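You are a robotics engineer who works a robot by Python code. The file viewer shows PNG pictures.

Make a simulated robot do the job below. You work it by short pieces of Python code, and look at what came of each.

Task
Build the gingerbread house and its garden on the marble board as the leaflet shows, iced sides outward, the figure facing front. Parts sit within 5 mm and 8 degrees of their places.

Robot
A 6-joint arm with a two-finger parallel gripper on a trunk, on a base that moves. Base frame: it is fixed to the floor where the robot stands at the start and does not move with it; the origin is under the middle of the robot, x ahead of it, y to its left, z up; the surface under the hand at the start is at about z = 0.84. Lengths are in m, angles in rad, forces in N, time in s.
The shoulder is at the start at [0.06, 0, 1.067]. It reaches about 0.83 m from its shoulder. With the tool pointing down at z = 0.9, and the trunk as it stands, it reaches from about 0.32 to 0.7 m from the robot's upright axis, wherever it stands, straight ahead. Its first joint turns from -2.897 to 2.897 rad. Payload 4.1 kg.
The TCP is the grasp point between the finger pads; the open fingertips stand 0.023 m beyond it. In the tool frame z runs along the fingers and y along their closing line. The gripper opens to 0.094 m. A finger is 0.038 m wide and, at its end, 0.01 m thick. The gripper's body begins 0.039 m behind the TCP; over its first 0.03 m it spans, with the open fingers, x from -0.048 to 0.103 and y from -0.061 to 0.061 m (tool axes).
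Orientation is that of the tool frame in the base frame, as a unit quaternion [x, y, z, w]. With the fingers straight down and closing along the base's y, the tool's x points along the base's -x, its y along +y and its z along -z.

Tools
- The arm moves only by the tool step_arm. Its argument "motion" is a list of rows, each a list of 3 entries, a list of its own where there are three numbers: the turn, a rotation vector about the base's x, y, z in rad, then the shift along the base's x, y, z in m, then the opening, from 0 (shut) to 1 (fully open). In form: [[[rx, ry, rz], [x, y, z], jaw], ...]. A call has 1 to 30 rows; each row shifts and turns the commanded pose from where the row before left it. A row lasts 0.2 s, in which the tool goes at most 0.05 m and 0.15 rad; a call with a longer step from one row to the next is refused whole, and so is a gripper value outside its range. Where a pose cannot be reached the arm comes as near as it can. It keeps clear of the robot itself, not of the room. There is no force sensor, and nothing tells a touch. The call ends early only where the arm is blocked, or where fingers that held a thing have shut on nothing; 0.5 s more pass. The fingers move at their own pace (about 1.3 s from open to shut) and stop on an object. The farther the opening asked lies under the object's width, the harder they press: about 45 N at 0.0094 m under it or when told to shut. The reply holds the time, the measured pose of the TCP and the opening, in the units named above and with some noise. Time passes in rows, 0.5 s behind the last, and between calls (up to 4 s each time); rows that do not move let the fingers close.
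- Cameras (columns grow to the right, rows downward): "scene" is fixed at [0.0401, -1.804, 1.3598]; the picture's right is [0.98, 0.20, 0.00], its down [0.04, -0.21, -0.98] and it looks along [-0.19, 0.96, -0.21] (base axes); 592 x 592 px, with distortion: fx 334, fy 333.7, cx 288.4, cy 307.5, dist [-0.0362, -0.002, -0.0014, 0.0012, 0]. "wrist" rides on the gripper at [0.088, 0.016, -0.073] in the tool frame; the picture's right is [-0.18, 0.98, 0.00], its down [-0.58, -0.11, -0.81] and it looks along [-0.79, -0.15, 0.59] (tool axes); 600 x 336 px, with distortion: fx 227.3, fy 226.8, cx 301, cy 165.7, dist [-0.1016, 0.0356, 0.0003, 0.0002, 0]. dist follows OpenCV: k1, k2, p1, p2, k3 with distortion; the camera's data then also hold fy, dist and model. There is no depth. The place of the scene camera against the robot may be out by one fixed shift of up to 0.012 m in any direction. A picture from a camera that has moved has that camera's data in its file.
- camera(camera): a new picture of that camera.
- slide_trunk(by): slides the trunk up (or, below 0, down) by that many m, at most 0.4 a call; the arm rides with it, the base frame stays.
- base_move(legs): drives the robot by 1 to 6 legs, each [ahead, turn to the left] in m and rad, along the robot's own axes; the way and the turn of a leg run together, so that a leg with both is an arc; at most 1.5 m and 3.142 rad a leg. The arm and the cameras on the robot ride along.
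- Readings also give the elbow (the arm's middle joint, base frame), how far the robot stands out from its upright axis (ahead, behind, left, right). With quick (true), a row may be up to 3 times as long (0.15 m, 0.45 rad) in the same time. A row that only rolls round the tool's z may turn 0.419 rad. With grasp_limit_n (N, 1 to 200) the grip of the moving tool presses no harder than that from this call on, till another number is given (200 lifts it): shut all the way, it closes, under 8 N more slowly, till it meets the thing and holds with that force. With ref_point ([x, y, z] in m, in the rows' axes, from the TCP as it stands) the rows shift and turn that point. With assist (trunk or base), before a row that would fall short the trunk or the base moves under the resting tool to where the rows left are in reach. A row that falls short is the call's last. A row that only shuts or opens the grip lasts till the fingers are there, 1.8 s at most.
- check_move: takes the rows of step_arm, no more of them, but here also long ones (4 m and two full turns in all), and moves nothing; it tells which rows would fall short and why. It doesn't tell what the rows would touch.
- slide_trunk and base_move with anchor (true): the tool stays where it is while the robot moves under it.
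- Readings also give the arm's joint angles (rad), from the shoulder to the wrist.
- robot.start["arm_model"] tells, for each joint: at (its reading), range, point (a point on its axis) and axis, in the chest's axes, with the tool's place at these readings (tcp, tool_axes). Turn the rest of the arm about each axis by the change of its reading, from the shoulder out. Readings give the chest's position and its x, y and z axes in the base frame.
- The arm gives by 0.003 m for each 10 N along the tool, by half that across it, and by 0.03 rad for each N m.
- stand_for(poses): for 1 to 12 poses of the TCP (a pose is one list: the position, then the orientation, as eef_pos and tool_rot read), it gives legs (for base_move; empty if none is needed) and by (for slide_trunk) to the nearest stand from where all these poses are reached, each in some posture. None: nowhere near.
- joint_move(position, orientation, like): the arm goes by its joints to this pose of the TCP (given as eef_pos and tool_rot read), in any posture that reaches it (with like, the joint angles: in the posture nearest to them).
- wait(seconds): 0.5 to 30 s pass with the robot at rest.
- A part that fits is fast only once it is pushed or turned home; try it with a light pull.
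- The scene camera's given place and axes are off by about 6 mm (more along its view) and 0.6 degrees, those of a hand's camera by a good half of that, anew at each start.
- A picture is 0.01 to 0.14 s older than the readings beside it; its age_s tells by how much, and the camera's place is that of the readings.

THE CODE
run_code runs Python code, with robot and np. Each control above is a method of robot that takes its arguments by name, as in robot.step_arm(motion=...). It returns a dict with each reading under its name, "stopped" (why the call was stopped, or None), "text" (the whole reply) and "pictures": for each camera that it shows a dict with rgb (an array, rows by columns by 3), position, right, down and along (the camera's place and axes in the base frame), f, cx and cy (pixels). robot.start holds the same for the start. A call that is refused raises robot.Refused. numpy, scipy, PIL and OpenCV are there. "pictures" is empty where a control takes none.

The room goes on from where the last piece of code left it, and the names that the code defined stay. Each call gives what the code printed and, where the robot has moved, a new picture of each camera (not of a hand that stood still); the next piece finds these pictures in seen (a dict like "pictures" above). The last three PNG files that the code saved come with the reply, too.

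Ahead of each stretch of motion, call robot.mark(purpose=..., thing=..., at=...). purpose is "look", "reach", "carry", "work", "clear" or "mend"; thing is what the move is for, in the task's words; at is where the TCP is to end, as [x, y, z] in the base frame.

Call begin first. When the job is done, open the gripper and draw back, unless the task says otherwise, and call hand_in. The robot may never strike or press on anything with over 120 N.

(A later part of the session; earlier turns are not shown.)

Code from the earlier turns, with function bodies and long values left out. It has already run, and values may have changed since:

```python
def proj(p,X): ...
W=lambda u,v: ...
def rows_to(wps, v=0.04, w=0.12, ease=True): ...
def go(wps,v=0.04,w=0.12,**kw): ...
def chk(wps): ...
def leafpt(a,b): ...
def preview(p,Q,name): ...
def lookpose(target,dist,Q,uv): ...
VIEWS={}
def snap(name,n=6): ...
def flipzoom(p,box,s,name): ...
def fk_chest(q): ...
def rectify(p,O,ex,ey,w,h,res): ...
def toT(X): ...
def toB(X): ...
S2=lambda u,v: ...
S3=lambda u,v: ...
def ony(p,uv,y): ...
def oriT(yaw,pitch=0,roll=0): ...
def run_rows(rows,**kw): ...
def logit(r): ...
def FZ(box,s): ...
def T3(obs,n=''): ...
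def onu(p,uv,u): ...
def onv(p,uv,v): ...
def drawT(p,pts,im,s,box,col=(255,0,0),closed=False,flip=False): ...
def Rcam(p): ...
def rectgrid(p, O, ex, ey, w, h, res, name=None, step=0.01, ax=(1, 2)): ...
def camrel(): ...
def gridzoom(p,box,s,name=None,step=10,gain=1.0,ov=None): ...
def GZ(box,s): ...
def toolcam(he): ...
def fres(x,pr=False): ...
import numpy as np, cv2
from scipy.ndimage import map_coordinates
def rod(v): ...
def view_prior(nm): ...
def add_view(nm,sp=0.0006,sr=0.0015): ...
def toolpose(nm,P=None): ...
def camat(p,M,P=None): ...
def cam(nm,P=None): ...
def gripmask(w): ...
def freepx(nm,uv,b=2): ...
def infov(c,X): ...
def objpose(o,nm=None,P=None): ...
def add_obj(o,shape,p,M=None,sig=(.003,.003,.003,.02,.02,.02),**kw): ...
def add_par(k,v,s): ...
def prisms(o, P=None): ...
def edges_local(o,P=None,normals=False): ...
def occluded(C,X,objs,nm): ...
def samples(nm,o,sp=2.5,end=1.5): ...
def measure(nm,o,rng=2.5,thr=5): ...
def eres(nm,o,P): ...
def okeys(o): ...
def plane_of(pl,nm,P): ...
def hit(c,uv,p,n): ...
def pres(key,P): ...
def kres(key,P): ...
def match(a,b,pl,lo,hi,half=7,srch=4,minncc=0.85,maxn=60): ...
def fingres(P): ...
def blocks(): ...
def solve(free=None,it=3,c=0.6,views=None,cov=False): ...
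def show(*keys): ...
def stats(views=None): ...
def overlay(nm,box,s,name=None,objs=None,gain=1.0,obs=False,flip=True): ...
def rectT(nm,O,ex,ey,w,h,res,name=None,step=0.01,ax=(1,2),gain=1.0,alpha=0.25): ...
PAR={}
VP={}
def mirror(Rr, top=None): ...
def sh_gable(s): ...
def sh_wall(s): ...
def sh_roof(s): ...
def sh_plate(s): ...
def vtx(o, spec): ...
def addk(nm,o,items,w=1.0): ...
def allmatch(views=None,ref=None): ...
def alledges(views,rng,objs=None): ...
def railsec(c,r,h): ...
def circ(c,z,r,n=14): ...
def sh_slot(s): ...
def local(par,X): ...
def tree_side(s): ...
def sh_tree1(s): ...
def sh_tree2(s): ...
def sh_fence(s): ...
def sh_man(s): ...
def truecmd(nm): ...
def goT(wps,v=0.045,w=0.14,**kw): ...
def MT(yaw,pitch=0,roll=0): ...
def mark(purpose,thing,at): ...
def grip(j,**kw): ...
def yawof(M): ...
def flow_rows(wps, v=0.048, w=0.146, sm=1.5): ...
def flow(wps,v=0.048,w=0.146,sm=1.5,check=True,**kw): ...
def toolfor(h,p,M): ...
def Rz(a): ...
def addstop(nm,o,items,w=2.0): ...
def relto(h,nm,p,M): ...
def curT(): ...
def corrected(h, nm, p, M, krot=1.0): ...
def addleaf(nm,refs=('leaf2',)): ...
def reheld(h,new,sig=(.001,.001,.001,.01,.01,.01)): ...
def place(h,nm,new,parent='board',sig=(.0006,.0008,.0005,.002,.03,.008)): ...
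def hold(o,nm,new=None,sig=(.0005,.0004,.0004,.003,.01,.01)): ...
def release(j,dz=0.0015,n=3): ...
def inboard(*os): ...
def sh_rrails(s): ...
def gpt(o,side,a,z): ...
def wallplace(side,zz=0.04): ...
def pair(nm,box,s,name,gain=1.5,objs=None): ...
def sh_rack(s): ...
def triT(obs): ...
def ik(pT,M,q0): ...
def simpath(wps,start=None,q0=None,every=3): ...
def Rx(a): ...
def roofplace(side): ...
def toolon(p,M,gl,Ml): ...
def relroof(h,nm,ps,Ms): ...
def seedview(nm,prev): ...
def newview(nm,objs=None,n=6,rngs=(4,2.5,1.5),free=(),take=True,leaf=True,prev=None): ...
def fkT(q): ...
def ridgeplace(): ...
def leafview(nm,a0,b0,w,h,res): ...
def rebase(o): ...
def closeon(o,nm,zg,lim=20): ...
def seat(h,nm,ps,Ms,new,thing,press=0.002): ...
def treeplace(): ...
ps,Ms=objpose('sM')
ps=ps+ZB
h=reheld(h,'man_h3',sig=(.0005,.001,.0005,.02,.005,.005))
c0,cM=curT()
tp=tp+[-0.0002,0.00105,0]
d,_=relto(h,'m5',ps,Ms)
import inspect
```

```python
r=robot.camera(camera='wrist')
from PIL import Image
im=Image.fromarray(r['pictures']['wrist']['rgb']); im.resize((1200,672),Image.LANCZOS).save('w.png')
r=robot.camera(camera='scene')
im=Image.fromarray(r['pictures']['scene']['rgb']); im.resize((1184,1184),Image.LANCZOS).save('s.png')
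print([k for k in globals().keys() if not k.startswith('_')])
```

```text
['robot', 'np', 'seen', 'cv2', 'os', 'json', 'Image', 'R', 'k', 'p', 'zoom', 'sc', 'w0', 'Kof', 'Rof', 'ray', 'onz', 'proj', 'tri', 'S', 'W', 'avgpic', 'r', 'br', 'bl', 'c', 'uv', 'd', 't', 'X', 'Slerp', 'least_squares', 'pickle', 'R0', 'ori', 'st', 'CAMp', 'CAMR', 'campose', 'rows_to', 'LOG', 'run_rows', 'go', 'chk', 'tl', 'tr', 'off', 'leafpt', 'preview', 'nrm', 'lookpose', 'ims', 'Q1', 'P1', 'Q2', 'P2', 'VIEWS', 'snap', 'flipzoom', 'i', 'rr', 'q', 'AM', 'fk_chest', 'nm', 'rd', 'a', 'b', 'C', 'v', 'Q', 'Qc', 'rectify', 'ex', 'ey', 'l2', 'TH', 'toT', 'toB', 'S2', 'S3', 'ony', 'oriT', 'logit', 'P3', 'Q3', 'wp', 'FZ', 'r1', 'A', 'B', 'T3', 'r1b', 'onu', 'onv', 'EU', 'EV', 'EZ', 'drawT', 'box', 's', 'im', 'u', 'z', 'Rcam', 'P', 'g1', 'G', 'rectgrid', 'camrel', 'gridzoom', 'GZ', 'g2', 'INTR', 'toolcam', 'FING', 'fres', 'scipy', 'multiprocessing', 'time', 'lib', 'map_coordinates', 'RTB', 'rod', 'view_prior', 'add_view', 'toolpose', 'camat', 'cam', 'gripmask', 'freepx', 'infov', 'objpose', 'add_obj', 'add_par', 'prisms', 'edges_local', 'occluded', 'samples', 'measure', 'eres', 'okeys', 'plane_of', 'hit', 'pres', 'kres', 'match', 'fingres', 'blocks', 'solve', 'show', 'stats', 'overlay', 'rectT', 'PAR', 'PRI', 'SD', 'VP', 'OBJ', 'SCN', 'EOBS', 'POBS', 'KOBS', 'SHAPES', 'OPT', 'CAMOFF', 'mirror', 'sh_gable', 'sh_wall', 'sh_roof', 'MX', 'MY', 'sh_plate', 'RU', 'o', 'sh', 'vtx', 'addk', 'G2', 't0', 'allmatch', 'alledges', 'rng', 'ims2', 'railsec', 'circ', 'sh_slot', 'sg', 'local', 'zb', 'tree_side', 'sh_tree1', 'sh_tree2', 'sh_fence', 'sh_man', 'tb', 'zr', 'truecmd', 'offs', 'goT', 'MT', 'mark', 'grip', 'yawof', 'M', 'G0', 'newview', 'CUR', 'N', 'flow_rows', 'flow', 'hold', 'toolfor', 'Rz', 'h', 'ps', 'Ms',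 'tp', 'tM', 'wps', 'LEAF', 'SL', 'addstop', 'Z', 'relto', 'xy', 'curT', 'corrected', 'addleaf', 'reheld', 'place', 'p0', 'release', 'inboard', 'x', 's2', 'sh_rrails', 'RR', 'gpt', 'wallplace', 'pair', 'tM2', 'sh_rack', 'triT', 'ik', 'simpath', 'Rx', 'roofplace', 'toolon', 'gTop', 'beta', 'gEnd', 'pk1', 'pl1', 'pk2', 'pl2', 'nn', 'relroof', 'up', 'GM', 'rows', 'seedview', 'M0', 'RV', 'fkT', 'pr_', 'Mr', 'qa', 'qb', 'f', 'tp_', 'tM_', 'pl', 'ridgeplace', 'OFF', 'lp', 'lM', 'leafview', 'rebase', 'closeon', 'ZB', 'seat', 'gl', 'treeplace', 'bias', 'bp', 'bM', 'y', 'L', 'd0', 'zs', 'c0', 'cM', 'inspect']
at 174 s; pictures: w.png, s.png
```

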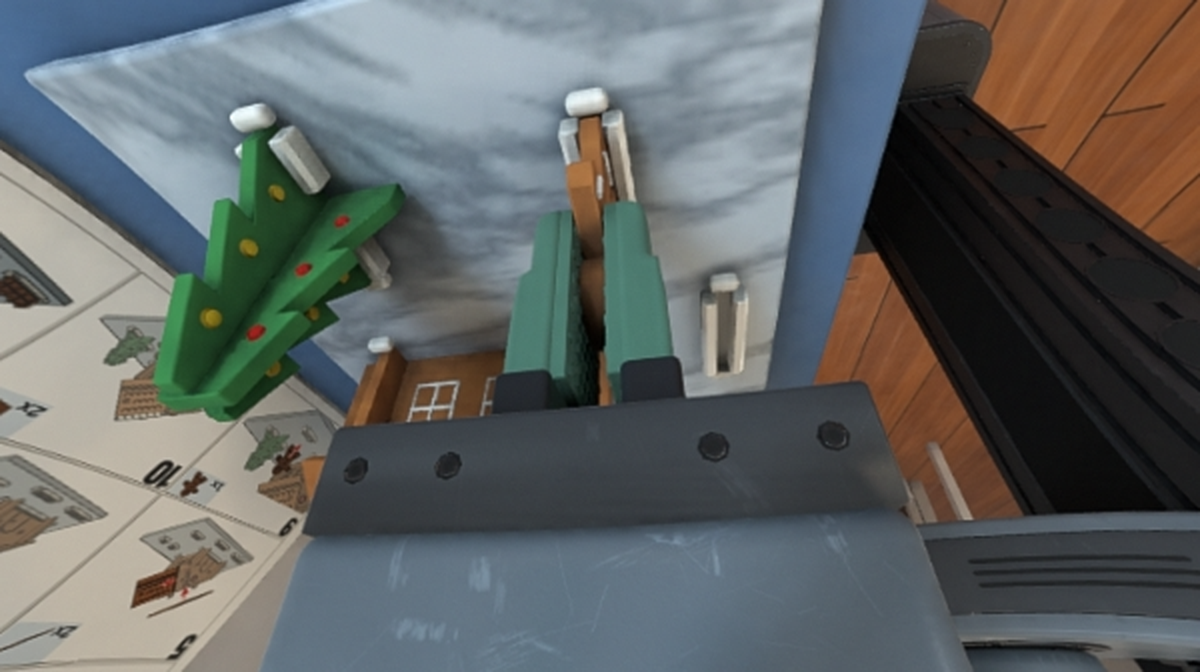

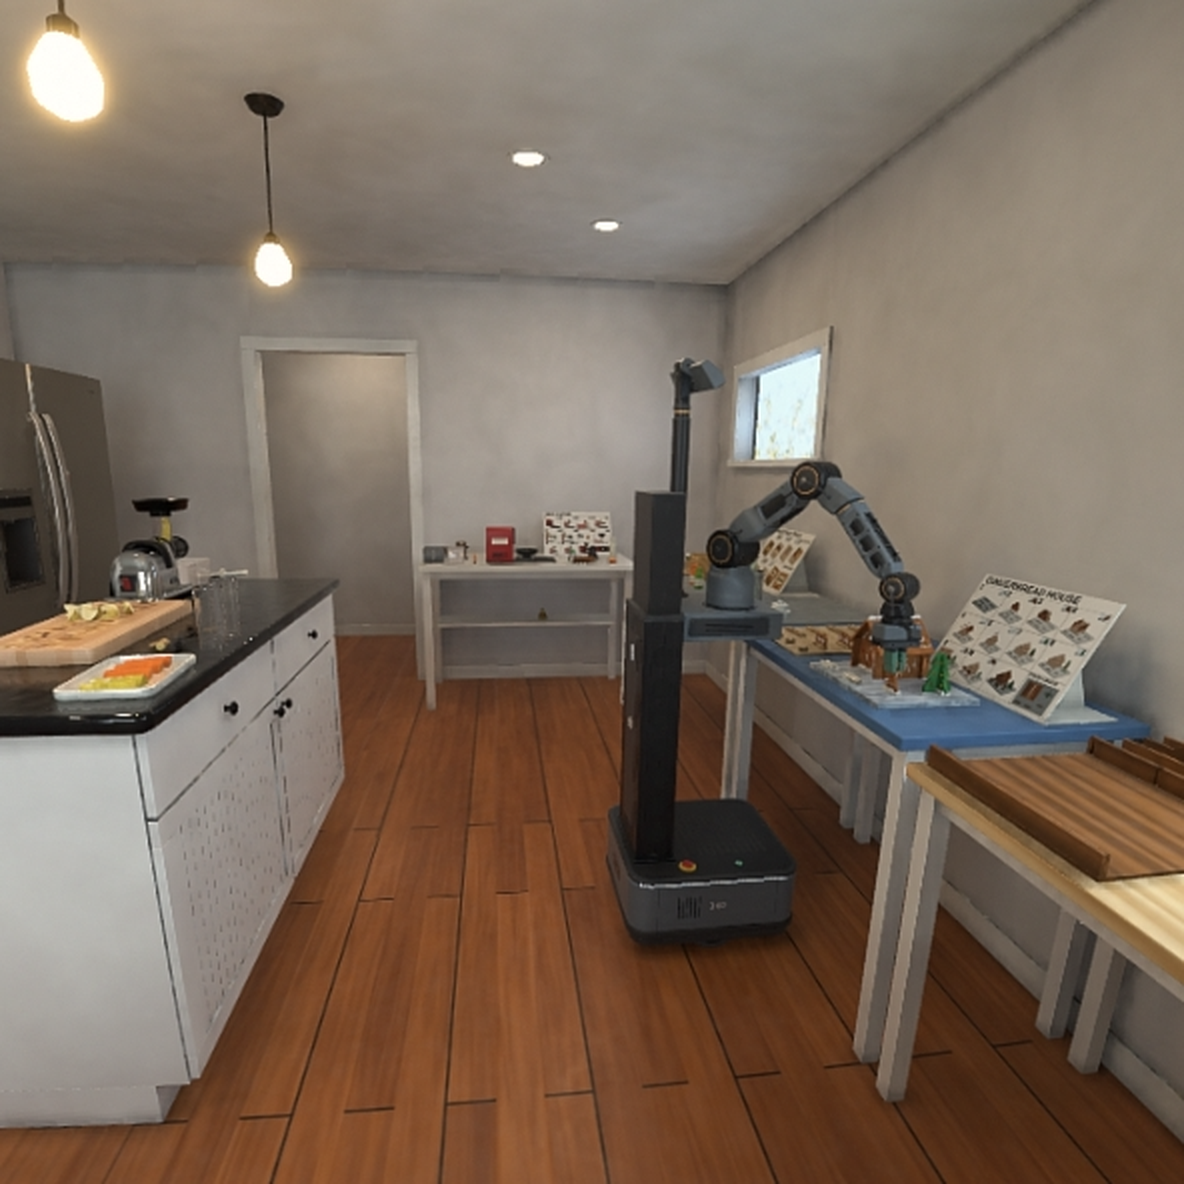

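```python
for k_,v_ in PAR.items():
    if not k_.startswith('v_'): print(k_, np.round(v_,4))
print(list(VIEWS.keys()))
pair('m5',(250,30,350,130),6,'a.png')
```

```text
he [ 0.006   0.0007 -0.0016 -0.0085 -0.0033 -0.0036]
intr [ 0.0012  0.     -0.0019 -0.0021 -0.0009  0.0005]
fing [ 0.0186  0.0228 -0.0287  0.001 ]
t [0.0065]
s_gable [0.0747 0.1365 0.0851 0.0513 0.0596 0.0401 0.0692 0.0559 0.0349 0.0464 0.014  0.0018]
s_wall [0.0748 0.076  0.0455 0.0543 0.0407]
s_roof [0.0749 0.1002 0.0454 0.0548 0.0527 0.0666]
s_board [0.1295 0.1694 0.0136]
s_rack [0.2248 0.1648 0.0059 0.2144]
s_leaf [0.2101 0.3007]
o_board [-0.0037  0.0069  0.0054  0.      0.     -0.0108]
o_rack [-0.0031  0.0055  0.0046  0.      0.     -0.0101]
o_leaf [-0.0113  0.0124  0.0041  0.0048  0.0004 -0.0089]
o_wallA [-0.0011 -0.0046  0.      0.      0.0032  0.    ]
o_wallB [-0.0015 -0.0036  0.      0.     -0.004  -0.0003]
o_roofA [-0.0026 -0.0027  0.      0.     -0.0011 -0.0001]
o_roofB [-0.0036 -0.0018  0.      0.     -0.002   0.0003]
o_gabF [-0.0046 -0.0008  0.      0.     -0.001   0.0003]
o_gabB [-0.0061  0.0002  0.      0.      0.0021 -0.0041]
s_slotG [0.0075 0.0035 0.0125 0.0455 0.0792 0.0065 0.0035]
s_slotT [0.0075 0.0035 0.0125 0.034  0.0408 0.0069 0.0035 0.012 ]
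s_slotM [0.0075 0.0035 0.0125 0.02   0.0266 0.0069 0.0035]
s_slotF [0.0075 0.0035 0.0125 0.03   0.0365 0.0067 0.0035]
o_sB [-0.  0.  0.  0.  0.  0.]
o_sF [-0. -0.  0.  0.  0.  0.]
o_sT [-0. -0.  0.  0.  0.  0.]
o_sM [0.0001 0.     0.     0.     0.     0.    ]
o_sR [0.0001 0.     0.     0.     0.     0.    ]
s_tree1 [0.0357 0.0134 0.0193 0.0388 0.0294 0.0143 0.0668 0.0234 0.0104 0.0955 0.0042 0.0476 0.0023 0.004 ]
s_tree2 [0.0358 0.0127 0.0195 0.0387 0.0293 0.0144 0.0667 0.0234 0.0106 0.0952 0.0044 0.0481]
s_fence [0.0316 0.0353 0.0422]
s_man [0.022  0.0308 0.0127 0.0299 0.0399 0.0515 0.0646 0.0123]
o_fenA [-0.0001 -0.0009  0.      0.     -0.0038 -0.0032]
o_fenB [ 0.     -0.0008  0.      0.     -0.011  -0.0021]
o_man [-0.0001 -0.0007  0.      0.      0.0003 -0.0022]
o_tree1 [ 0.0001 -0.0004  0.      0.      0.0003  0.0001]
o_tree2 [ 0.0002 -0.0001  0.      0.      0.001  -0.0003]
o_gabB_h [-0.0002 -0.0002 -0.0001  0.0017  0.0023  0.002 ]
o_sL [ 0. -0.  0.  0.  0.  0.]
o_gabB_h2 [-0.0001 -0.      0.0001  0.0022 -0.0001 -0.0005]
o_gabB_h3 [-0.0001  0.      0.0001  0.0021 -0.0001 -0.0004]
o_GB [-0.0002 -0.0001 -0.0002 -0.0018  0.0011 -0.0045]
o_gabF_h [-0.      0.0001  0.0001 -0.0002 -0.0011 -0.0002]
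o_gabF_h2 [-0.      0.0001  0.0003 -0.002   0.0016 -0.0006]
o_GF [-0.0002  0.     -0.0003 -0.0014 -0.0036 -0.0018]
s_rrails [0.]
o_rrails [0. 0. 0. 0. 0. 0.]
o_wallB_h [-0.0004 -0.0013 -0.0008 -0.0005 -0.0037 -0.0039]
o_wallB_h2 [ 0.0001 -0.0003 -0.0002  0.0013 -0.0018  0.004 ]
o_WR [-0.0004  0.0006  0.0015  0.0004  0.0045 -0.0008]
o_wallA_h [ 0.0002 -0.0002 -0.      0.0014  0.004  -0.0047]
o_wallA_h2 [ 0.     -0.0001  0.0004 -0.0021 -0.0032 -0.0003]
o_WL [-0.0002 -0.     -0.     -0.0006  0.0027  0.0024]
o_roofB_h [ 0.      0.0001 -0.0001 -0.0009 -0.0017 -0.001 ]
o_roofB_h2 [-0.     -0.     -0.      0.0001  0.0002 -0.0006]
o_roofB_h3 [ 0.0007 -0.     -0.      0.0001 -0.0069 -0.0002]
o_RR [-0.0001 -0.0002 -0.0003  0.0044  0.0001 -0.0064]
o_roofA_h [ 0.0001 -0.      0.0001  0.0005 -0.0003  0.0001]
o_roofA_h2 [-0.0001 -0.      0.0001  0.0006  0.0021 -0.0013]
o_roofA_h3 [-0.0006 -0.0001  0.0001  0.0006  0.01   -0.0013]
o_RL [ 0.0002 -0.0001  0.0008 -0.0081 -0.0005 -0.0051]
s_ridge [0.0704 0.0066]
o_ridge [-0.0029 -0.0002 -0.0019  0.0003  0.     -0.0003]
o_ridge_h [-0.      0.     -0.     -0.0045  0.      0.0002]
o_RIDGE [ 0.0009 -0.0001 -0.001  -0.0036  0.     -0.0023]
o_tree1_h [ 0.0002  0.      0.     -0.0003 -0.0013  0.0047]
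o_tree1_h2 [-0.0002  0.0003  0.0003  0.      0.0036 -0.0019]
o_T1 [ 0.0001 -0.0007  0.     -0.0001 -0.0034  0.0015]
o_tree2_h [-0.0001 -0.0001 -0.     -0.0004  0.0043  0.0016]
o_tree2_h2 [ 0.      0.0005  0.0009 -0.     -0.0022 -0.0021]
o_T2 [-0.0001  0.0004  0.0002 -0.0003  0.0032  0.0101]
o_man_h [-0.      0.0001  0.0001  0.0006  0.0028 -0.0011]
o_man_h2 [ 0.0002  0.0027  0.0001  0.0624 -0.0021  0.0008]
o_man_h3 [ 0.0001  0.0007  0.      0.0194 -0.0005  0.0002]
['w0', 'leaf1', 'leaf2', 'rack1', 'rack1b', 'rack2', 'rack3', 'gab1', 'gab2', 'gab3', 'gab4', 'gB5', 'gB6', 'gB7', 'gB8', 'gF1', 'gF2', 'gF3', 'gF4', 'wB1', 'wB2', 'wB3', 'wB4', 'wB5', 'wB6', 'wA1', 'wA2', 'wA3', 'wA4', 'wA5', 'wA6', 'rB1', 'rB2', 'rB3', 'rB4', 'rB5', 'rB6', 'rB7', 'rA1', 'rA2', 'rA3', 'rA4', 'rA5', 'rA6', 'rA7', 'rA8', 'ri1', 'ri2', 'ri3', 'ri4', 'ri5', 'ri6', 't1a', 't1ag', 't1b', 't1bs', 't1br', 't2a', 't2ag', 't2b', 't2c', 't2d', 't2e', 't2f', 'm1', 'm1g', 'm2', 'm2s', 'm3', 'm4', 'm5']
at 174 s; pictures: a.png
```

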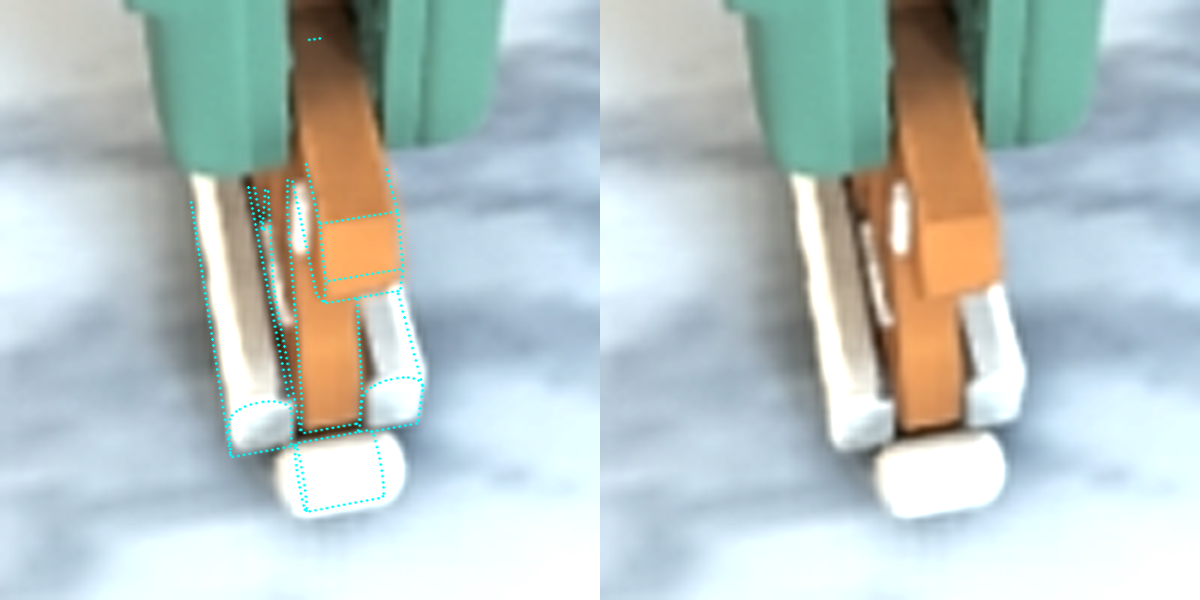

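```python
def rect_plane(nm,O,ex,ey,xr,yr,res=1.5e-4,gain=1.0):
    c=cam(nm); xs=np.arange(xr[0],xr[1],res); ys=np.arange(yr[1],yr[0],-res)
    X=O[None,None]+xs[None,:,None]*ex[None,None]+ys[:,None,None]*ey[None,None]
    uv=proj(c,X.reshape(-1,3)).reshape(len(ys),len(xs),2).astype(np.float32)
    im=cv2.remap(c['rgb'].astype(np.float32),uv[...,0],uv[...,1],cv2.INTER_CUBIC)
    im=np.clip(im*gain,0,255).astype(np.uint8)
    for y in np.arange(np.ceil(yr[0]/.01)*.01,yr[1],.01):
        j=int(round((yr[1]-y)/res)); 
        if 0<=j<len(ys): im[j,::4]=(0,255,255)
    for x in np.arange(np.ceil(xr[0]/.01)*.01,xr[1],.01):
        j=int(round((x-xr[0])/res)); 
        if 0<=j<len(xs): im[::4,j]=(0,255,255)
    return im
p,M=objpose('man'); print(p,M)
for nm in VIEWS:
    if nm not in VP: continue
    c=cam(nm); X=(p+M@[0,0,0.03])[None]
    uv=proj(c,X)
    if infov(c,X)[0] and freepx(nm,uv)[0]:
        print(nm,np.round(uv[0]),np.round((c['position']-X[0])@M,3))
```

```text
[0.6101 0.1153 0.8476] [[ 0.9999  0.0124  0.0003]
 [-0.0124  0.9999 -0.    ]
 [-0.0003 -0.      1.    ]]
w0 [571.  37.] [-0.316 -0.287  0.336]
rack1 [258. 155.] [-0.265  0.074  0.279]
rack1b [258. 155.] [-0.265  0.075  0.279]
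rack2 [265. 125.] [-0.265  0.075  0.363]
rack3 [267. 125.] [-0.265  0.073  0.363]
wA2 [497.  94.] [-0.2   -0.213  0.226]
wA3 [516. 117.] [-0.2   -0.213  0.184]
wA4 [527. 129.] [-0.2   -0.214  0.165]
wA5 [548. 154.] [-0.2   -0.213  0.132]
wA6 [548. 154.] [-0.2   -0.213  0.131]
rA6 [262. 112.] [-0.224 -0.352  0.177]
rA7 [257. 113.] [-0.224 -0.359  0.169]
ri4 [559.  90.] [-0.196 -0.266  0.227]
ri5 [570.  94.] [-0.195 -0.265  0.217]
ri6 [570.  95.] [-0.196 -0.265  0.215]
t1a [199. 111.] [0.092 0.093 0.13 ]
t1ag [201. 111.] [0.091 0.094 0.13 ]
t2a [ 87. 108.] [0.165 0.069 0.122]
t2ag [ 88. 108.] [0.165 0.069 0.122]
m1 [300. 111.] [-0.017 -0.094  0.112]
at 174 s; pictures: none, as the robot has not moved
```

```python
p,M=objpose('man')
ims=[rect_plane(nm,p+M@[-0.00325,0,0],-M[:,1],M[:,2],(-.04,.04),(-.01,.085),res=2e-4) for nm in ['rack1','rack1b','wA5']]
q,N=objpose(h,'m5')
ims2=[rect_plane('m5',q+N@[-0.0036,0,0],-N[:,1],N[:,2],(-.04,.04),(-.01,.085),res=2e-4)]
q,N=objpose('man_h','m2')
ims2+=[rect_plane('m2',q+N@[-0.0036,0,0],-N[:,1],N[:,2],(-.04,.04),(-.01,.085),res=2e-4)]
ims2+=[rect_plane('wA6',p+M@[-0.00325,0,0],-M[:,1],M[:,2],(-.04,.04),(-.01,.085),res=2e-4)]
Image.fromarray(np.vstack([np.hstack(ims),np.hstack(ims2)])).save('a.png')
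p,M=objpose('sM'); print(p,M)
for nm in VIEWS:
    if nm not in VP: continue
    c=cam(nm); X=(p+M@[0,0.026,0.007])[None]
    uv=proj(c,X)
    if infov(c,X)[0] and freepx(nm,uv)[0]:
        print(nm,np.round(uv[0]),np.round((c['position']-p)@M,3))
```

```text
[ 0.4133 -0.3275  0.8554] [[ 0.9999  0.0108  0.    ]
 [-0.0108  0.9999  0.    ]
 [ 0.      0.      1.    ]]
w0 [262.  49.] [-0.124  0.158  0.358]
gB5 [221. 145.] [0.16  0.252 0.231]
gB6 [220. 159.] [0.157 0.254 0.203]
gB7 [220. 159.] [0.157 0.254 0.203]
gB8 [220. 159.] [0.157 0.254 0.203]
gF4 [288. 150.] [0.057 0.254 0.203]
t1b [153.  52.] [0.131 0.088 0.184]
t1bs [140.  68.] [0.132 0.088 0.16 ]
t1br [140.  68.] [0.132 0.088 0.16 ]
m2 [305.  96.] [-0.016 -0.094  0.168]
at 174 s; pictures: a.png
```

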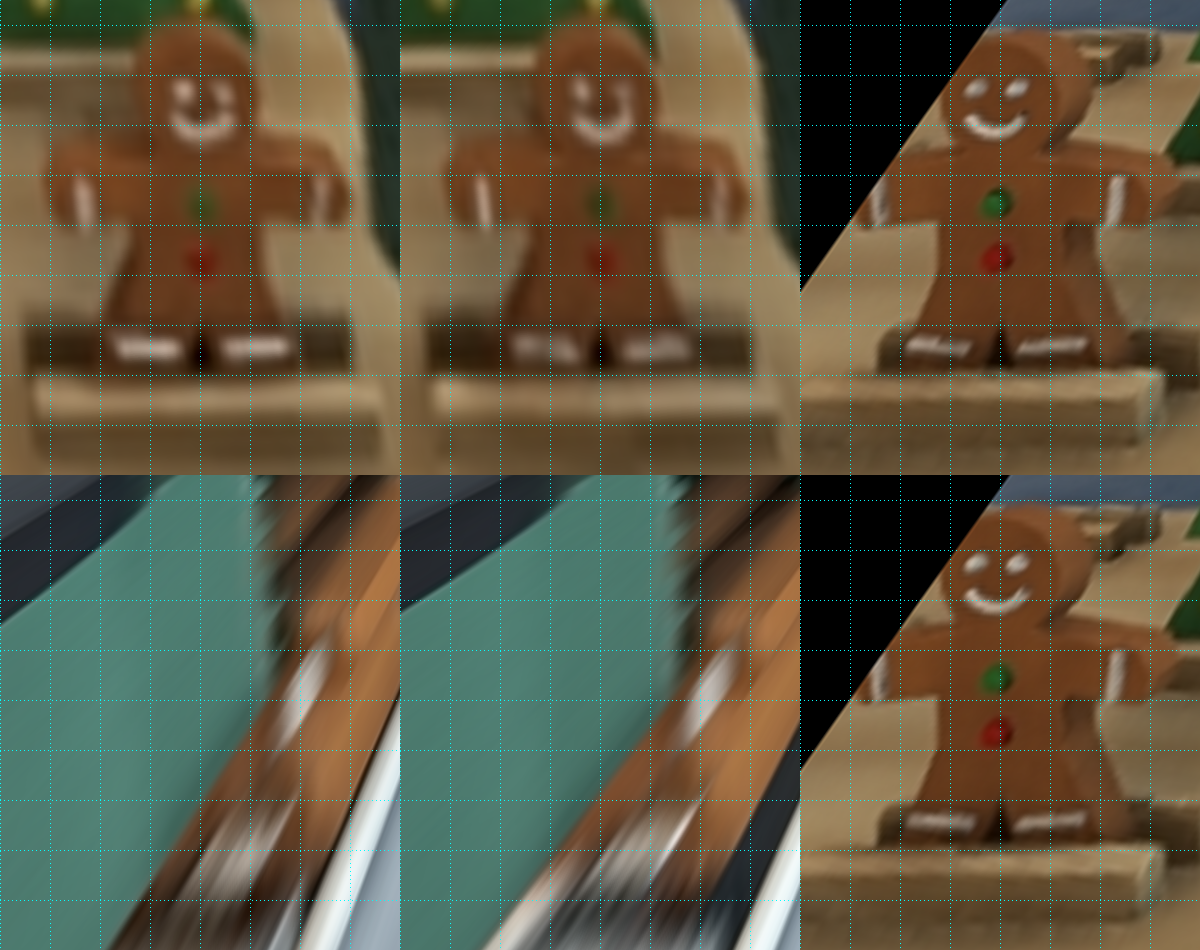

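```python
p,M=objpose('sM')
out=[]
for nm in ['t1b','t1bs','gF4','m2']:
    c=cam(nm); uv=proj(c,(p+M@[0,0,0.007])[None])[0]
    x,y=int(uv[0]),int(uv[1]); y=max(y,40)
    box=(x-40,y-40,x+40,y+40)
    out.append(np.vstack([overlay(nm,box,5,objs=['sM'],gain=1.2),overlay(nm,box,5,objs=[],gain=1.2)]))
Image.fromarray(np.hstack(out)).save('a.png')
p,M=objpose('sR')
for nm in VIEWS:
    if nm not in VP: continue
    c=cam(nm); X=(p+M@[0,0.0,0.007])[None]
    uv=proj(c,X)
    if infov(c,X)[0] and freepx(nm,uv)[0]:
        print('sR',nm,np.round(uv[0]),np.round((c['position']-p)@M,3))
p,M=objpose('sL')
for nm in VIEWS:
    if nm not in VP: continue
    c=cam(nm); X=(p+M@[0,0.0,0.007])[None]
    uv=proj(c,X)
    if infov(c,X)[0] and freepx(nm,uv)[0]:
        print('sL',nm,np.round(uv[0]),np.round((c['position']-p)@M,3))
```

```text
sR gB5 [164. 111.] [0.205 0.15  0.231]
sR gB6 [158. 126.] [0.202 0.152 0.203]
sR gB7 [158. 126.] [0.202 0.152 0.203]
sR gB8 [158. 126.] [0.202 0.152 0.203]
sR gF2 [239.  98.] [0.101 0.152 0.23 ]
sR gF3 [234. 112.] [0.102 0.152 0.203]
sR gF4 [234. 112.] [0.102 0.152 0.203]
sR rA6 [586. 233.] [ 0.013 -0.009  0.199]
sR rA7 [565. 235.] [ 0.013 -0.015  0.192]
sR rA8 [565. 235.] [ 0.013 -0.016  0.192]
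sR t2a [151. 245.] [0.402 0.411 0.144]
sR t2ag [151. 245.] [0.402 0.412 0.144]
sR m2 [357. 147.] [ 0.029 -0.196  0.168]
sR m2s [360. 160.] [ 0.029 -0.197  0.15 ]
sR m3 [361. 161.] [ 0.028 -0.189  0.162]
sR m4 [361. 166.] [ 0.028 -0.19   0.157]
sR m5 [361. 166.] [ 0.028 -0.19   0.156]
sL gB5 [80. 12.] [0.205 0.034 0.231]
sL gB6 [64. 24.] [0.202 0.036 0.203]
sL gB7 [64. 24.] [0.202 0.036 0.203]
sL gB8 [63. 24.] [0.202 0.036 0.203]
sL t1a [151. 224.] [0.33  0.32  0.153]
sL t1ag [152. 225.] [0.328 0.321 0.152]
sL t2a [105. 225.] [0.402 0.295 0.144]
sL t2ag [105. 225.] [0.402 0.296 0.144]
at 174 s; pictures: a.png
```

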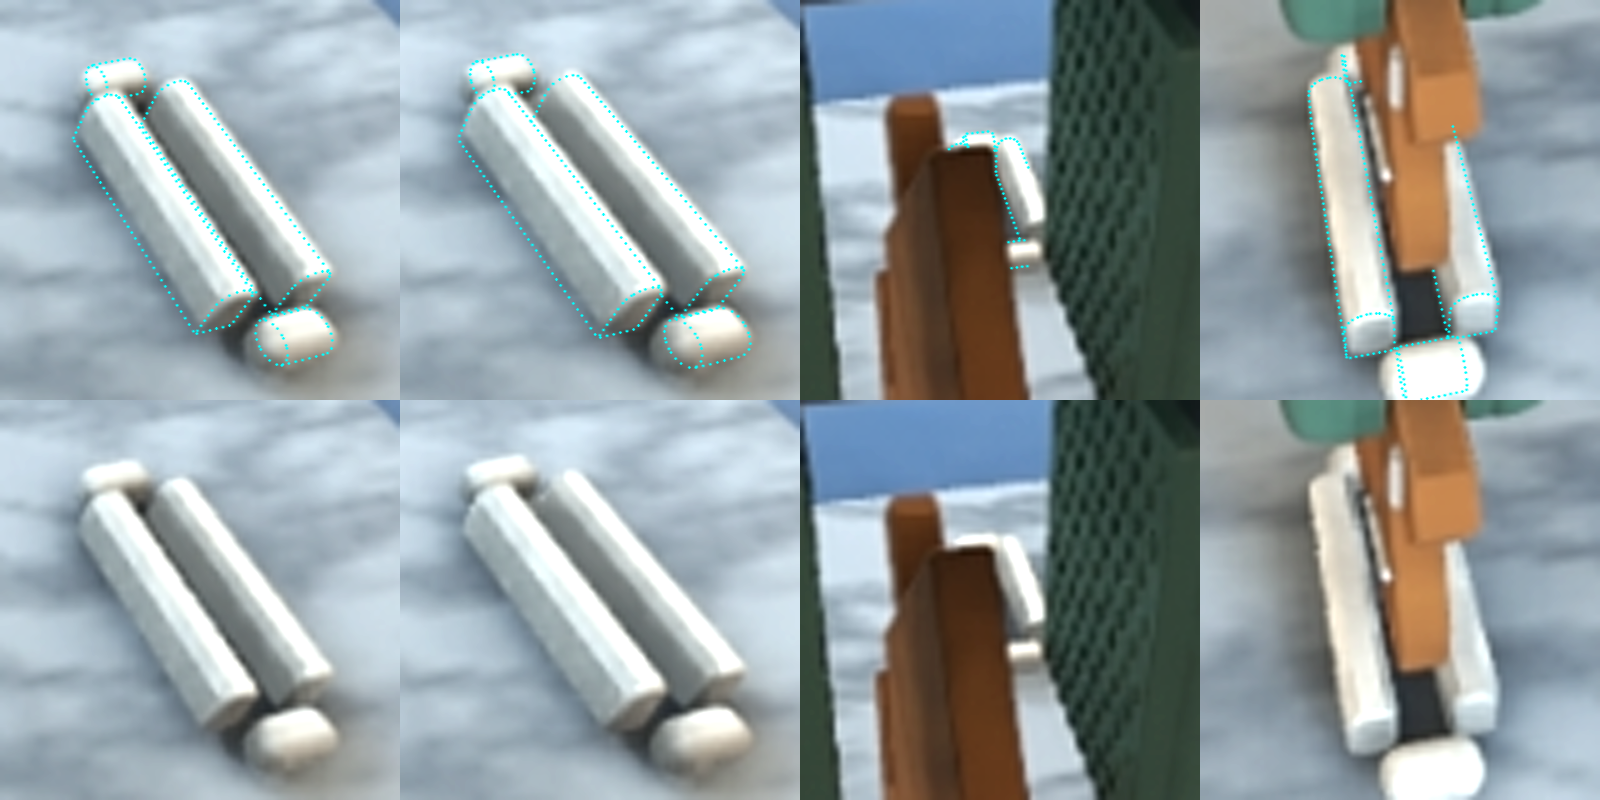

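```python
out=[]
for nm,hh in [('m2s','man_h2'),('m3','man_h3'),('m4','man_h3'),('m5','man_h3')]:
    c=cam(nm); p,M=objpose('sM'); uv=proj(c,(p+M@[0,-0.023,0.008])[None])[0]
    x,y=int(uv[0]),int(uv[1]); box=(x-20,y-20,x+20,y+20)
    out.append(np.vstack([overlay(nm,box,10,gain=1.0),overlay(nm,box,10,objs=[],gain=1.0)]))
    vs=np.arange(-0.026,-0.018,0.0004)
    uvs=proj(c,p+np.c_[0*vs,vs,0*vs+0.008]@M.T)
    print(nm,np.round(truecmd(nm)[0]*1e3,2),np.round(truecmd(nm)[1]*1e3,1)); relto(hh,nm,ps,Ms)
    for ch in (0,2): print(np.round(map_coordinates(c['rgb'][...,ch].astype(float),[uvs[:,1],uvs[:,0]],order=3)).astype(int))
Image.fromarray(np.hstack(out)).save('a.png')
```

```text
m2s [ 0.42 -1.29  8.64] [ 4.4  5.6 -1.1]
part vs place: mm [0.26 2.1  6.44] mrad [64.5  3.4 -4.2]
[212 206 203 200 189 173 153 118  72  36  18  18  37  74 108 125 129 131 133 136]
[207 200 196 190 177 159 138 105  61  27   9   3  12  36  57  62  59  56  55  56]
m3 [0.68 0.75 0.82] [ 2.9  4.4 -1.9]
part vs place: mm [ 0.54  1.35 12.23] mrad [21.4  0.6 -3.4]
[205 204 201 194 179 165 147 104  52  26  22  24  25  24  23  23  23  27  42  76]
[204 201 197 187 170 154 136  95  46  23  22  25  28  27  26  24  19  14  15  34]
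m4 [0.82 1.32 4.77] [ 0.1  2.7 -1.8]
part vs place: mm [0.29 0.02 6.98] mrad [18.6 -1.  -3.3]
[212 207 201 189 174 155 129  95  61  51  88 139 152 147 149 152 154 155 157 159]
[210 204 196 182 164 143 114  75  33  13  37  74  77  65  63  65  65  65  65  66]
m5 [0.8  0.22 3.8 ] [ 0.5  2.8 -1.9]
part vs place: mm [0.06 0.01 7.01] mrad [19.  -0.9 -3.4]
[199 194 187 177 164 147 123  91  59  50  90 136 146 142 143 146 148 149 150 151]
[197 190 181 169 154 135 108  71  31  12  38  72  72  62  60  61  61  61  62  62]
at 174 s; pictures: a.png
```

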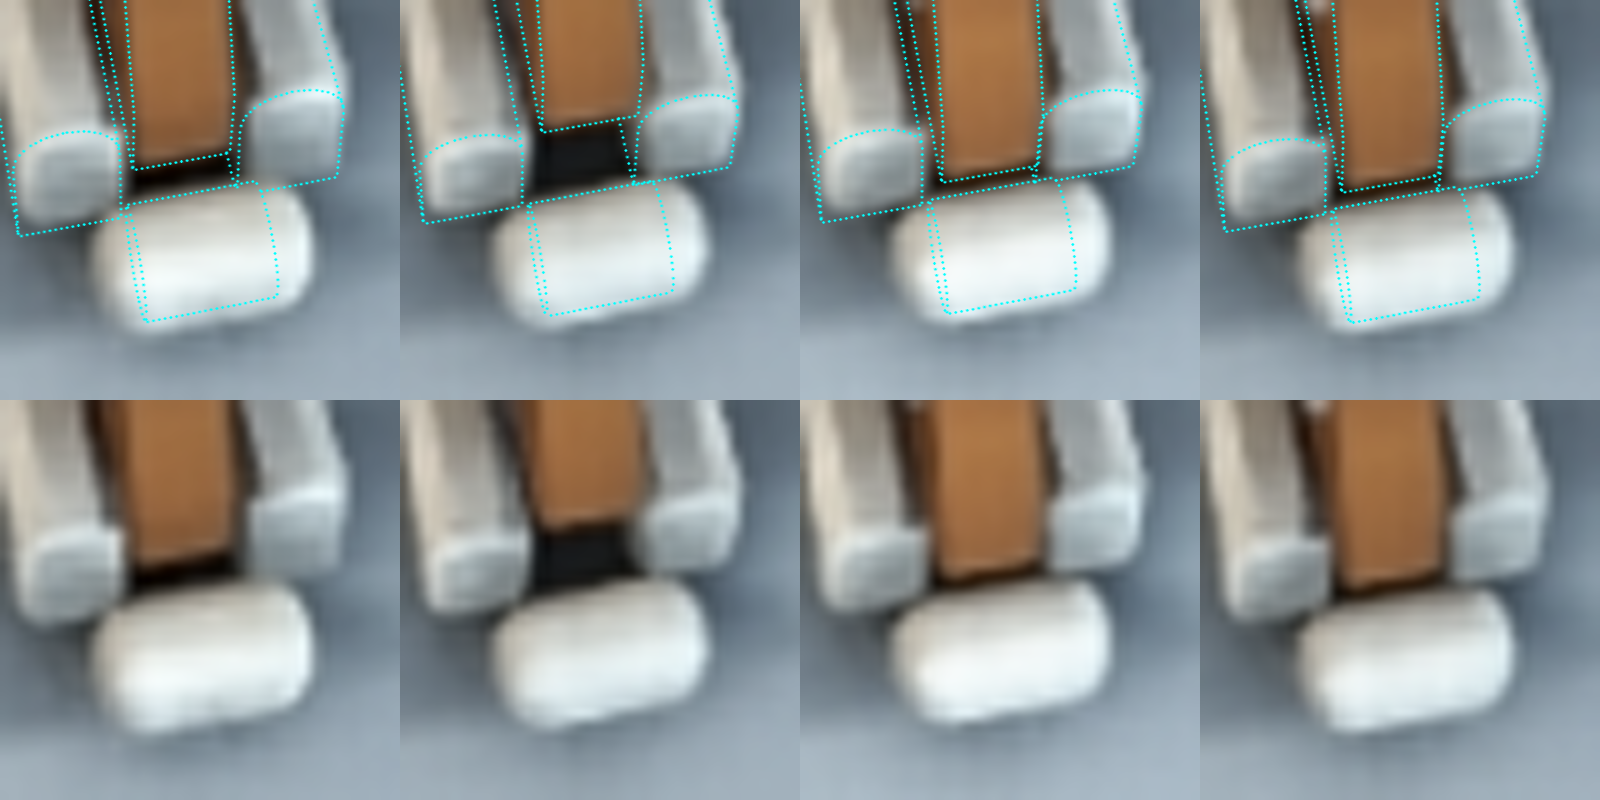

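```python
c0,cM=curT()
mark('mend','figure',tp+[0,0,0.011])
run_rows([[[0,0,0],[0,0,0.007],0]])
newview('m6',free=['o_'+h]); relto(h,'m6',ps,Ms)
def footpic(nms,slot='sM',e=-0.023,name='a.png'):
    out=[]
    for nm in nms:
        c=cam(nm); p,M=objpose(slot); uv=proj(c,(p+M@[0,e,0.008])[None])[0]
        x,y=int(uv[0]),int(uv[1]); box=(x-20,y-15,x+20,y+35)
        out.append(np.vstack([overlay(nm,box,10,gain=1.0),overlay(nm,box,10,objs=[],gain=1.0)]))
    Image.fromarray(np.hstack(out)).save(name)
footpic(['m3','m5','m6'])
```

```text
t 174.6 cmdT [ 0.4123 -0.3268  0.9349] meas-cmd mm(T) [-1.9  0.2 -0.2] rot err deg [ 0.08 -0.07 -0.13] grip 0.0068 chest [0.0622, 0.1257, 1.1499] q [1.025, 0.777, 0.0, 1.677, -0.045, 0.637, -2.546]
m6 true-cmd mm [-0.55  0.65  0.8 ] mrad [ 3.5  2.8 -1.6]
        v_m6 [0.84 0.32 0.68 0.96 2.97 0.88] +- [0.07 0.07 0.08 0.53 0.48 0.37]
    o_man_h3 [ 0.14  0.96 -0.04 23.53 -1.95  0.47] +- [0.1  0.25 0.46 3.16 2.47 4.29]
part vs place: mm [-1.2   0.89 10.94] mrad [26.1 -2.4 -2.9]
at 175 s; pictures: scene, wrist, a.png
```

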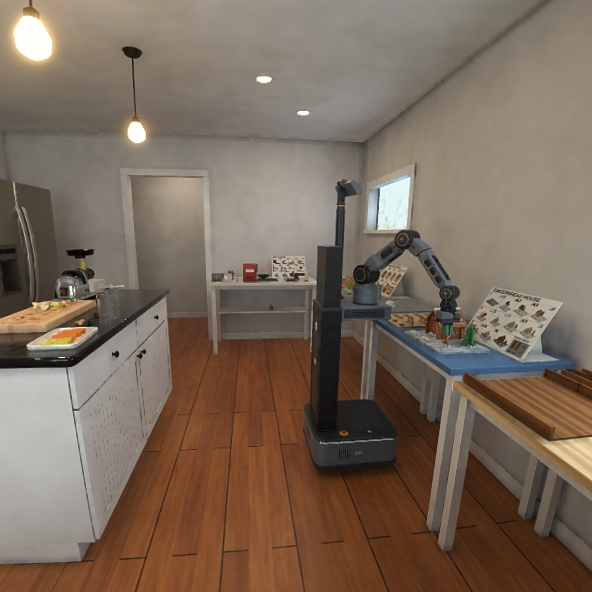

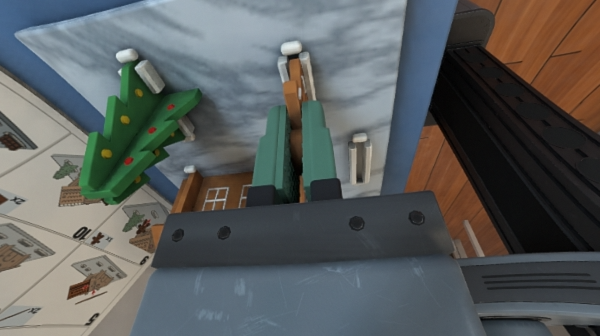

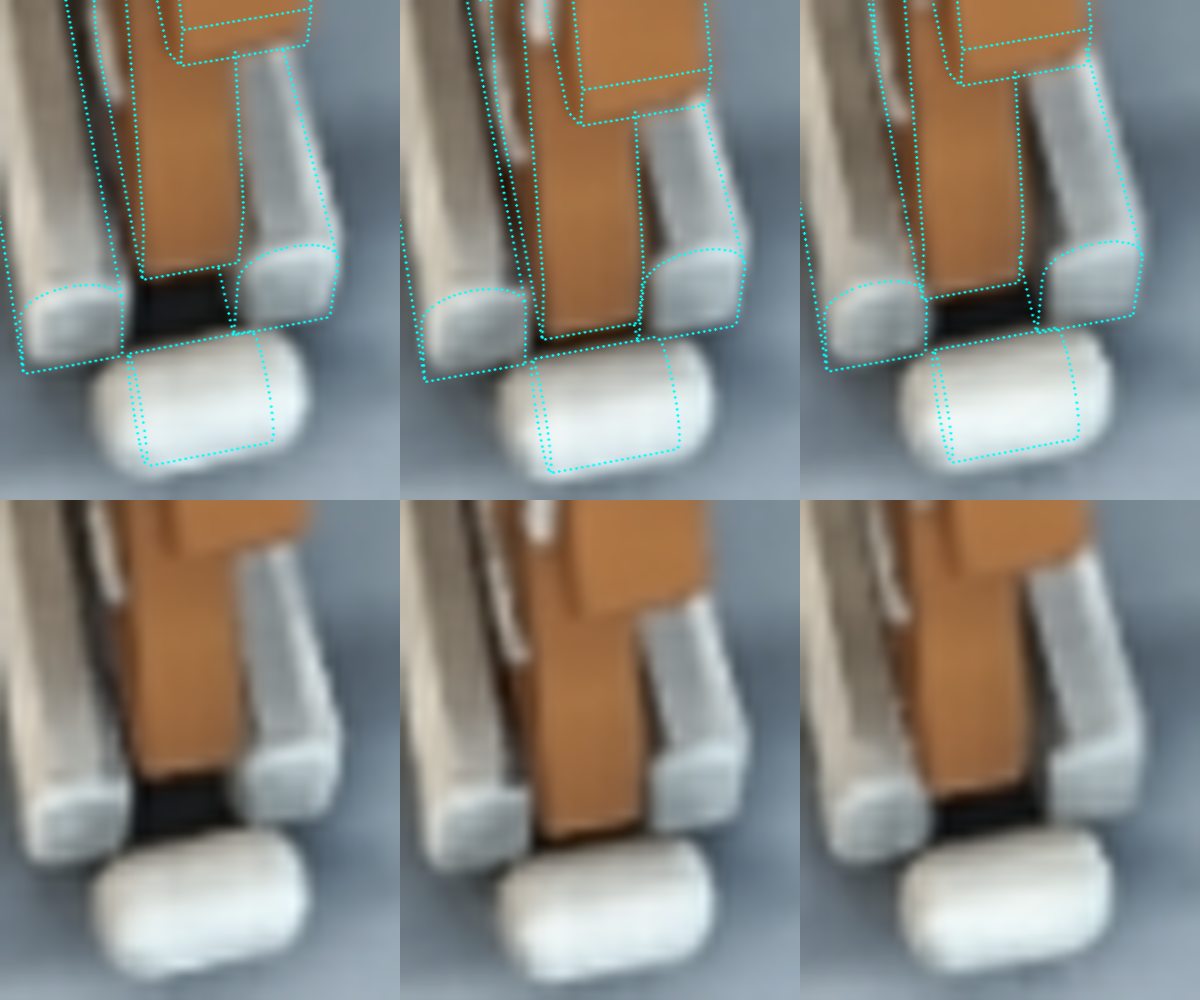

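```python
for nm in ['gB5','gB6','gB7','gF2','gF3','t1b','t1bs','t1br','t2b','t2c','t2d','t2e','m1','m1g','m2','m2s','m3','m4','m5','m6']:
    a,b=truecmd(nm); v=VIEWS[nm]; rd=v['read']
    jq=[rd[k] for k in rd if 'joint' in k]
    print(nm,'w',rd['grip_width'],'cmd',np.round(toT(v['cmd_p'])*1e3,1),np.round(a*1e3,2),np.round(b*1e3,1),np.round(jq[0],4) if jq else '')
```

```text
gB5 w 0.0062 cmd [ 559.3 -170.2 1011.2] [-0.99 -0.21  0.4 ] [ 2.6 -0.2 -0.7] [0.593 0.609 0.    1.695 0.002 0.84  0.984]
gB6 w 0.0062 cmd [ 556.2 -169.6  981.9] [-1.16  0.27  2.23] [ 1.9 -2.5  2.4] [ 0.593  0.654  0.     1.716 -0.002  0.771  0.986]
gB7 w 0.0062 cmd [ 556.2 -169.6  979.9] [-1.14  0.24  4.21] [ 1.9 -2.6  2.4] [ 0.593  0.656  0.     1.714 -0.002  0.773  0.986]
gF2 w 0.0061 cmd [ 456.5 -168.5 1009.8] [-1.97  0.91  0.93] [ 0.7  0.2 -0.8] [ 0.731  0.405  0.     2.046 -0.003  0.691  0.848]
gF3 w 0.0061 cmd [ 457.2 -168.7  981.5] [-1.59  0.43  2.74] [ 1.7 -0.2  0.1] [ 0.731  0.473  0.     2.046 -0.003  0.623  0.85 ]
t1b w 0.0065 cmd [ 528.1 -334.   965.4] [-0.48 -0.14 -0.63] [ 2.9  0.1 -2.5] [0.864 0.941 0.    1.244 0.002 0.958 0.717]
t1bs w 0.0065 cmd [ 528.5 -333.9  940. ] [-0.47 -0.36  0.96] [ 3.3 -1.9  0.6] [0.864 0.986 0.    1.236 0.002 0.92  0.717]
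t1br w 0.0278 cmd [ 528.5 -333.9  941. ] [-0.47 -0.4  -0.14] [ 3.3 -1.8  0.6] [0.864 0.986 0.    1.236 0.002 0.92  0.717]
t2b w 0.0063 cmd [ 553.9 -333.8 1037.8] [-1.01 -0.34  0.51] [4.8 1.1 4.1] [ 0.833  0.883  0.     1.114  0.005  1.145 -0.834]
t2c w 0.0063 cmd [ 554.6 -334.1  987.2] [-0.1  -0.22  0.29] [ 2.9  0.1 -1.5] [ 0.831  0.96   0.     1.133  0.005  1.049 -0.824]
t2d w 0.0063 cmd [ 553.7 -334.4  971.6] [ 0.4  -0.3   0.39] [ 2.2  0.2 -3.6] [ 0.833  0.984  0.     1.134  0.005  1.021 -0.824]
t2e w 0.0063 cmd [ 553.7 -334.4  931.6] [ 0.35 -0.55  1.6 ] [ 2.7  0.6 -2.8] [ 0.833  1.058  0.     1.122  0.005  0.962 -0.824]
m1 w 0.0286 cmd [610.1 115.4 915.6] [-0.13  0.38 -0.4 ] [1.6 2.6 1.1] [-0.037  0.747  0.     1.824  0.003  0.572 -1.525]
m1g w 0.0065 cmd [610.1 115.4 915.6] [-0.14 -0.08  0.58] [1.6 1.9 1. ] [-0.037  0.744  0.     1.826  0.003  0.574 -1.525]
m2 w 0.0065 cmd [ 413.3 -327.4  948.8] [0.11 0.04 0.62] [1.4 5.  2.9] [ 1.031  0.771  0.     1.628  0.     0.745 -2.599]
m2s w 0.0068 cmd [ 413.2 -326.9  922.5] [ 0.42 -1.29  8.64] [ 4.4  5.6 -1.1] [ 1.033  0.819  0.     1.613  0.002  0.714 -2.594]
m3 w 0.0068 cmd [ 413.  -326.1  936.1] [0.68 0.75 0.82] [ 2.9  4.4 -1.9] [ 1.019  0.773  0.     1.677 -0.049  0.639 -2.539]
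m4 w 0.0068 cmd [ 412.5 -327.8  926.9] [0.82 1.32 4.77] [ 0.1  2.7 -1.8] [ 1.021  0.789  0.     1.672 -0.049  0.627 -2.541]
m5 w 0.0068 cmd [ 412.3 -326.8  927.9] [0.8  0.22 3.8 ] [ 0.5  2.8 -1.9] [ 1.021  0.787  0.     1.672 -0.049  0.627 -2.541]
m6 w 0.0068 cmd [ 412.3 -326.8  934.9] [-0.55  0.65  0.8 ] [ 3.5  2.8 -1.6] [ 1.025  0.777  0.     1.677 -0.045  0.637 -2.546]
at 175 s; pictures: none, as the robot has not moved
```

```python
c0,cM=curT()
tp=tp+[0.0007,-0.0002,0]
mark('mend','figure',tp)
goT([(tp+[0,0,0.010],None,0),(tp+[0,0,0.0065],None,0),(tp+[0,0,0.003],None,0)])
newview('m7',free=['o_'+h]); relto(h,'m7',ps,Ms)
footpic(['m5','m6','m7'])
```

```text
t 175.5 cmdT [ 0.413  -0.327   0.9269] meas-cmd mm(T) [-1.6 -0.6  5.3] rot err deg [-0.18 -0.11 -0.13] grip 0.0068 chest [0.0619, 0.1262, 1.1502] q [1.021, 0.789, 0.0, 1.672, -0.051, 0.627, -2.539]
m7 true-cmd mm [0.17 0.8  4.76] mrad [-0.8  3.4 -2.1]
        v_m7 [ 1.22  0.74 -0.06  1.91  3.95  1.72] +- [0.07 0.06 0.08 0.52 0.47 0.37]
    o_man_h3 [ 0.13  0.98 -0.06 23.7  -1.81  0.7 ] +- [0.1  0.23 0.46 2.87 2.32 4.17]
part vs place: mm [0.18 0.56 6.88] mrad [22.  -1.7 -3.2]
at 176 s; pictures: scene, wrist, a.png
```

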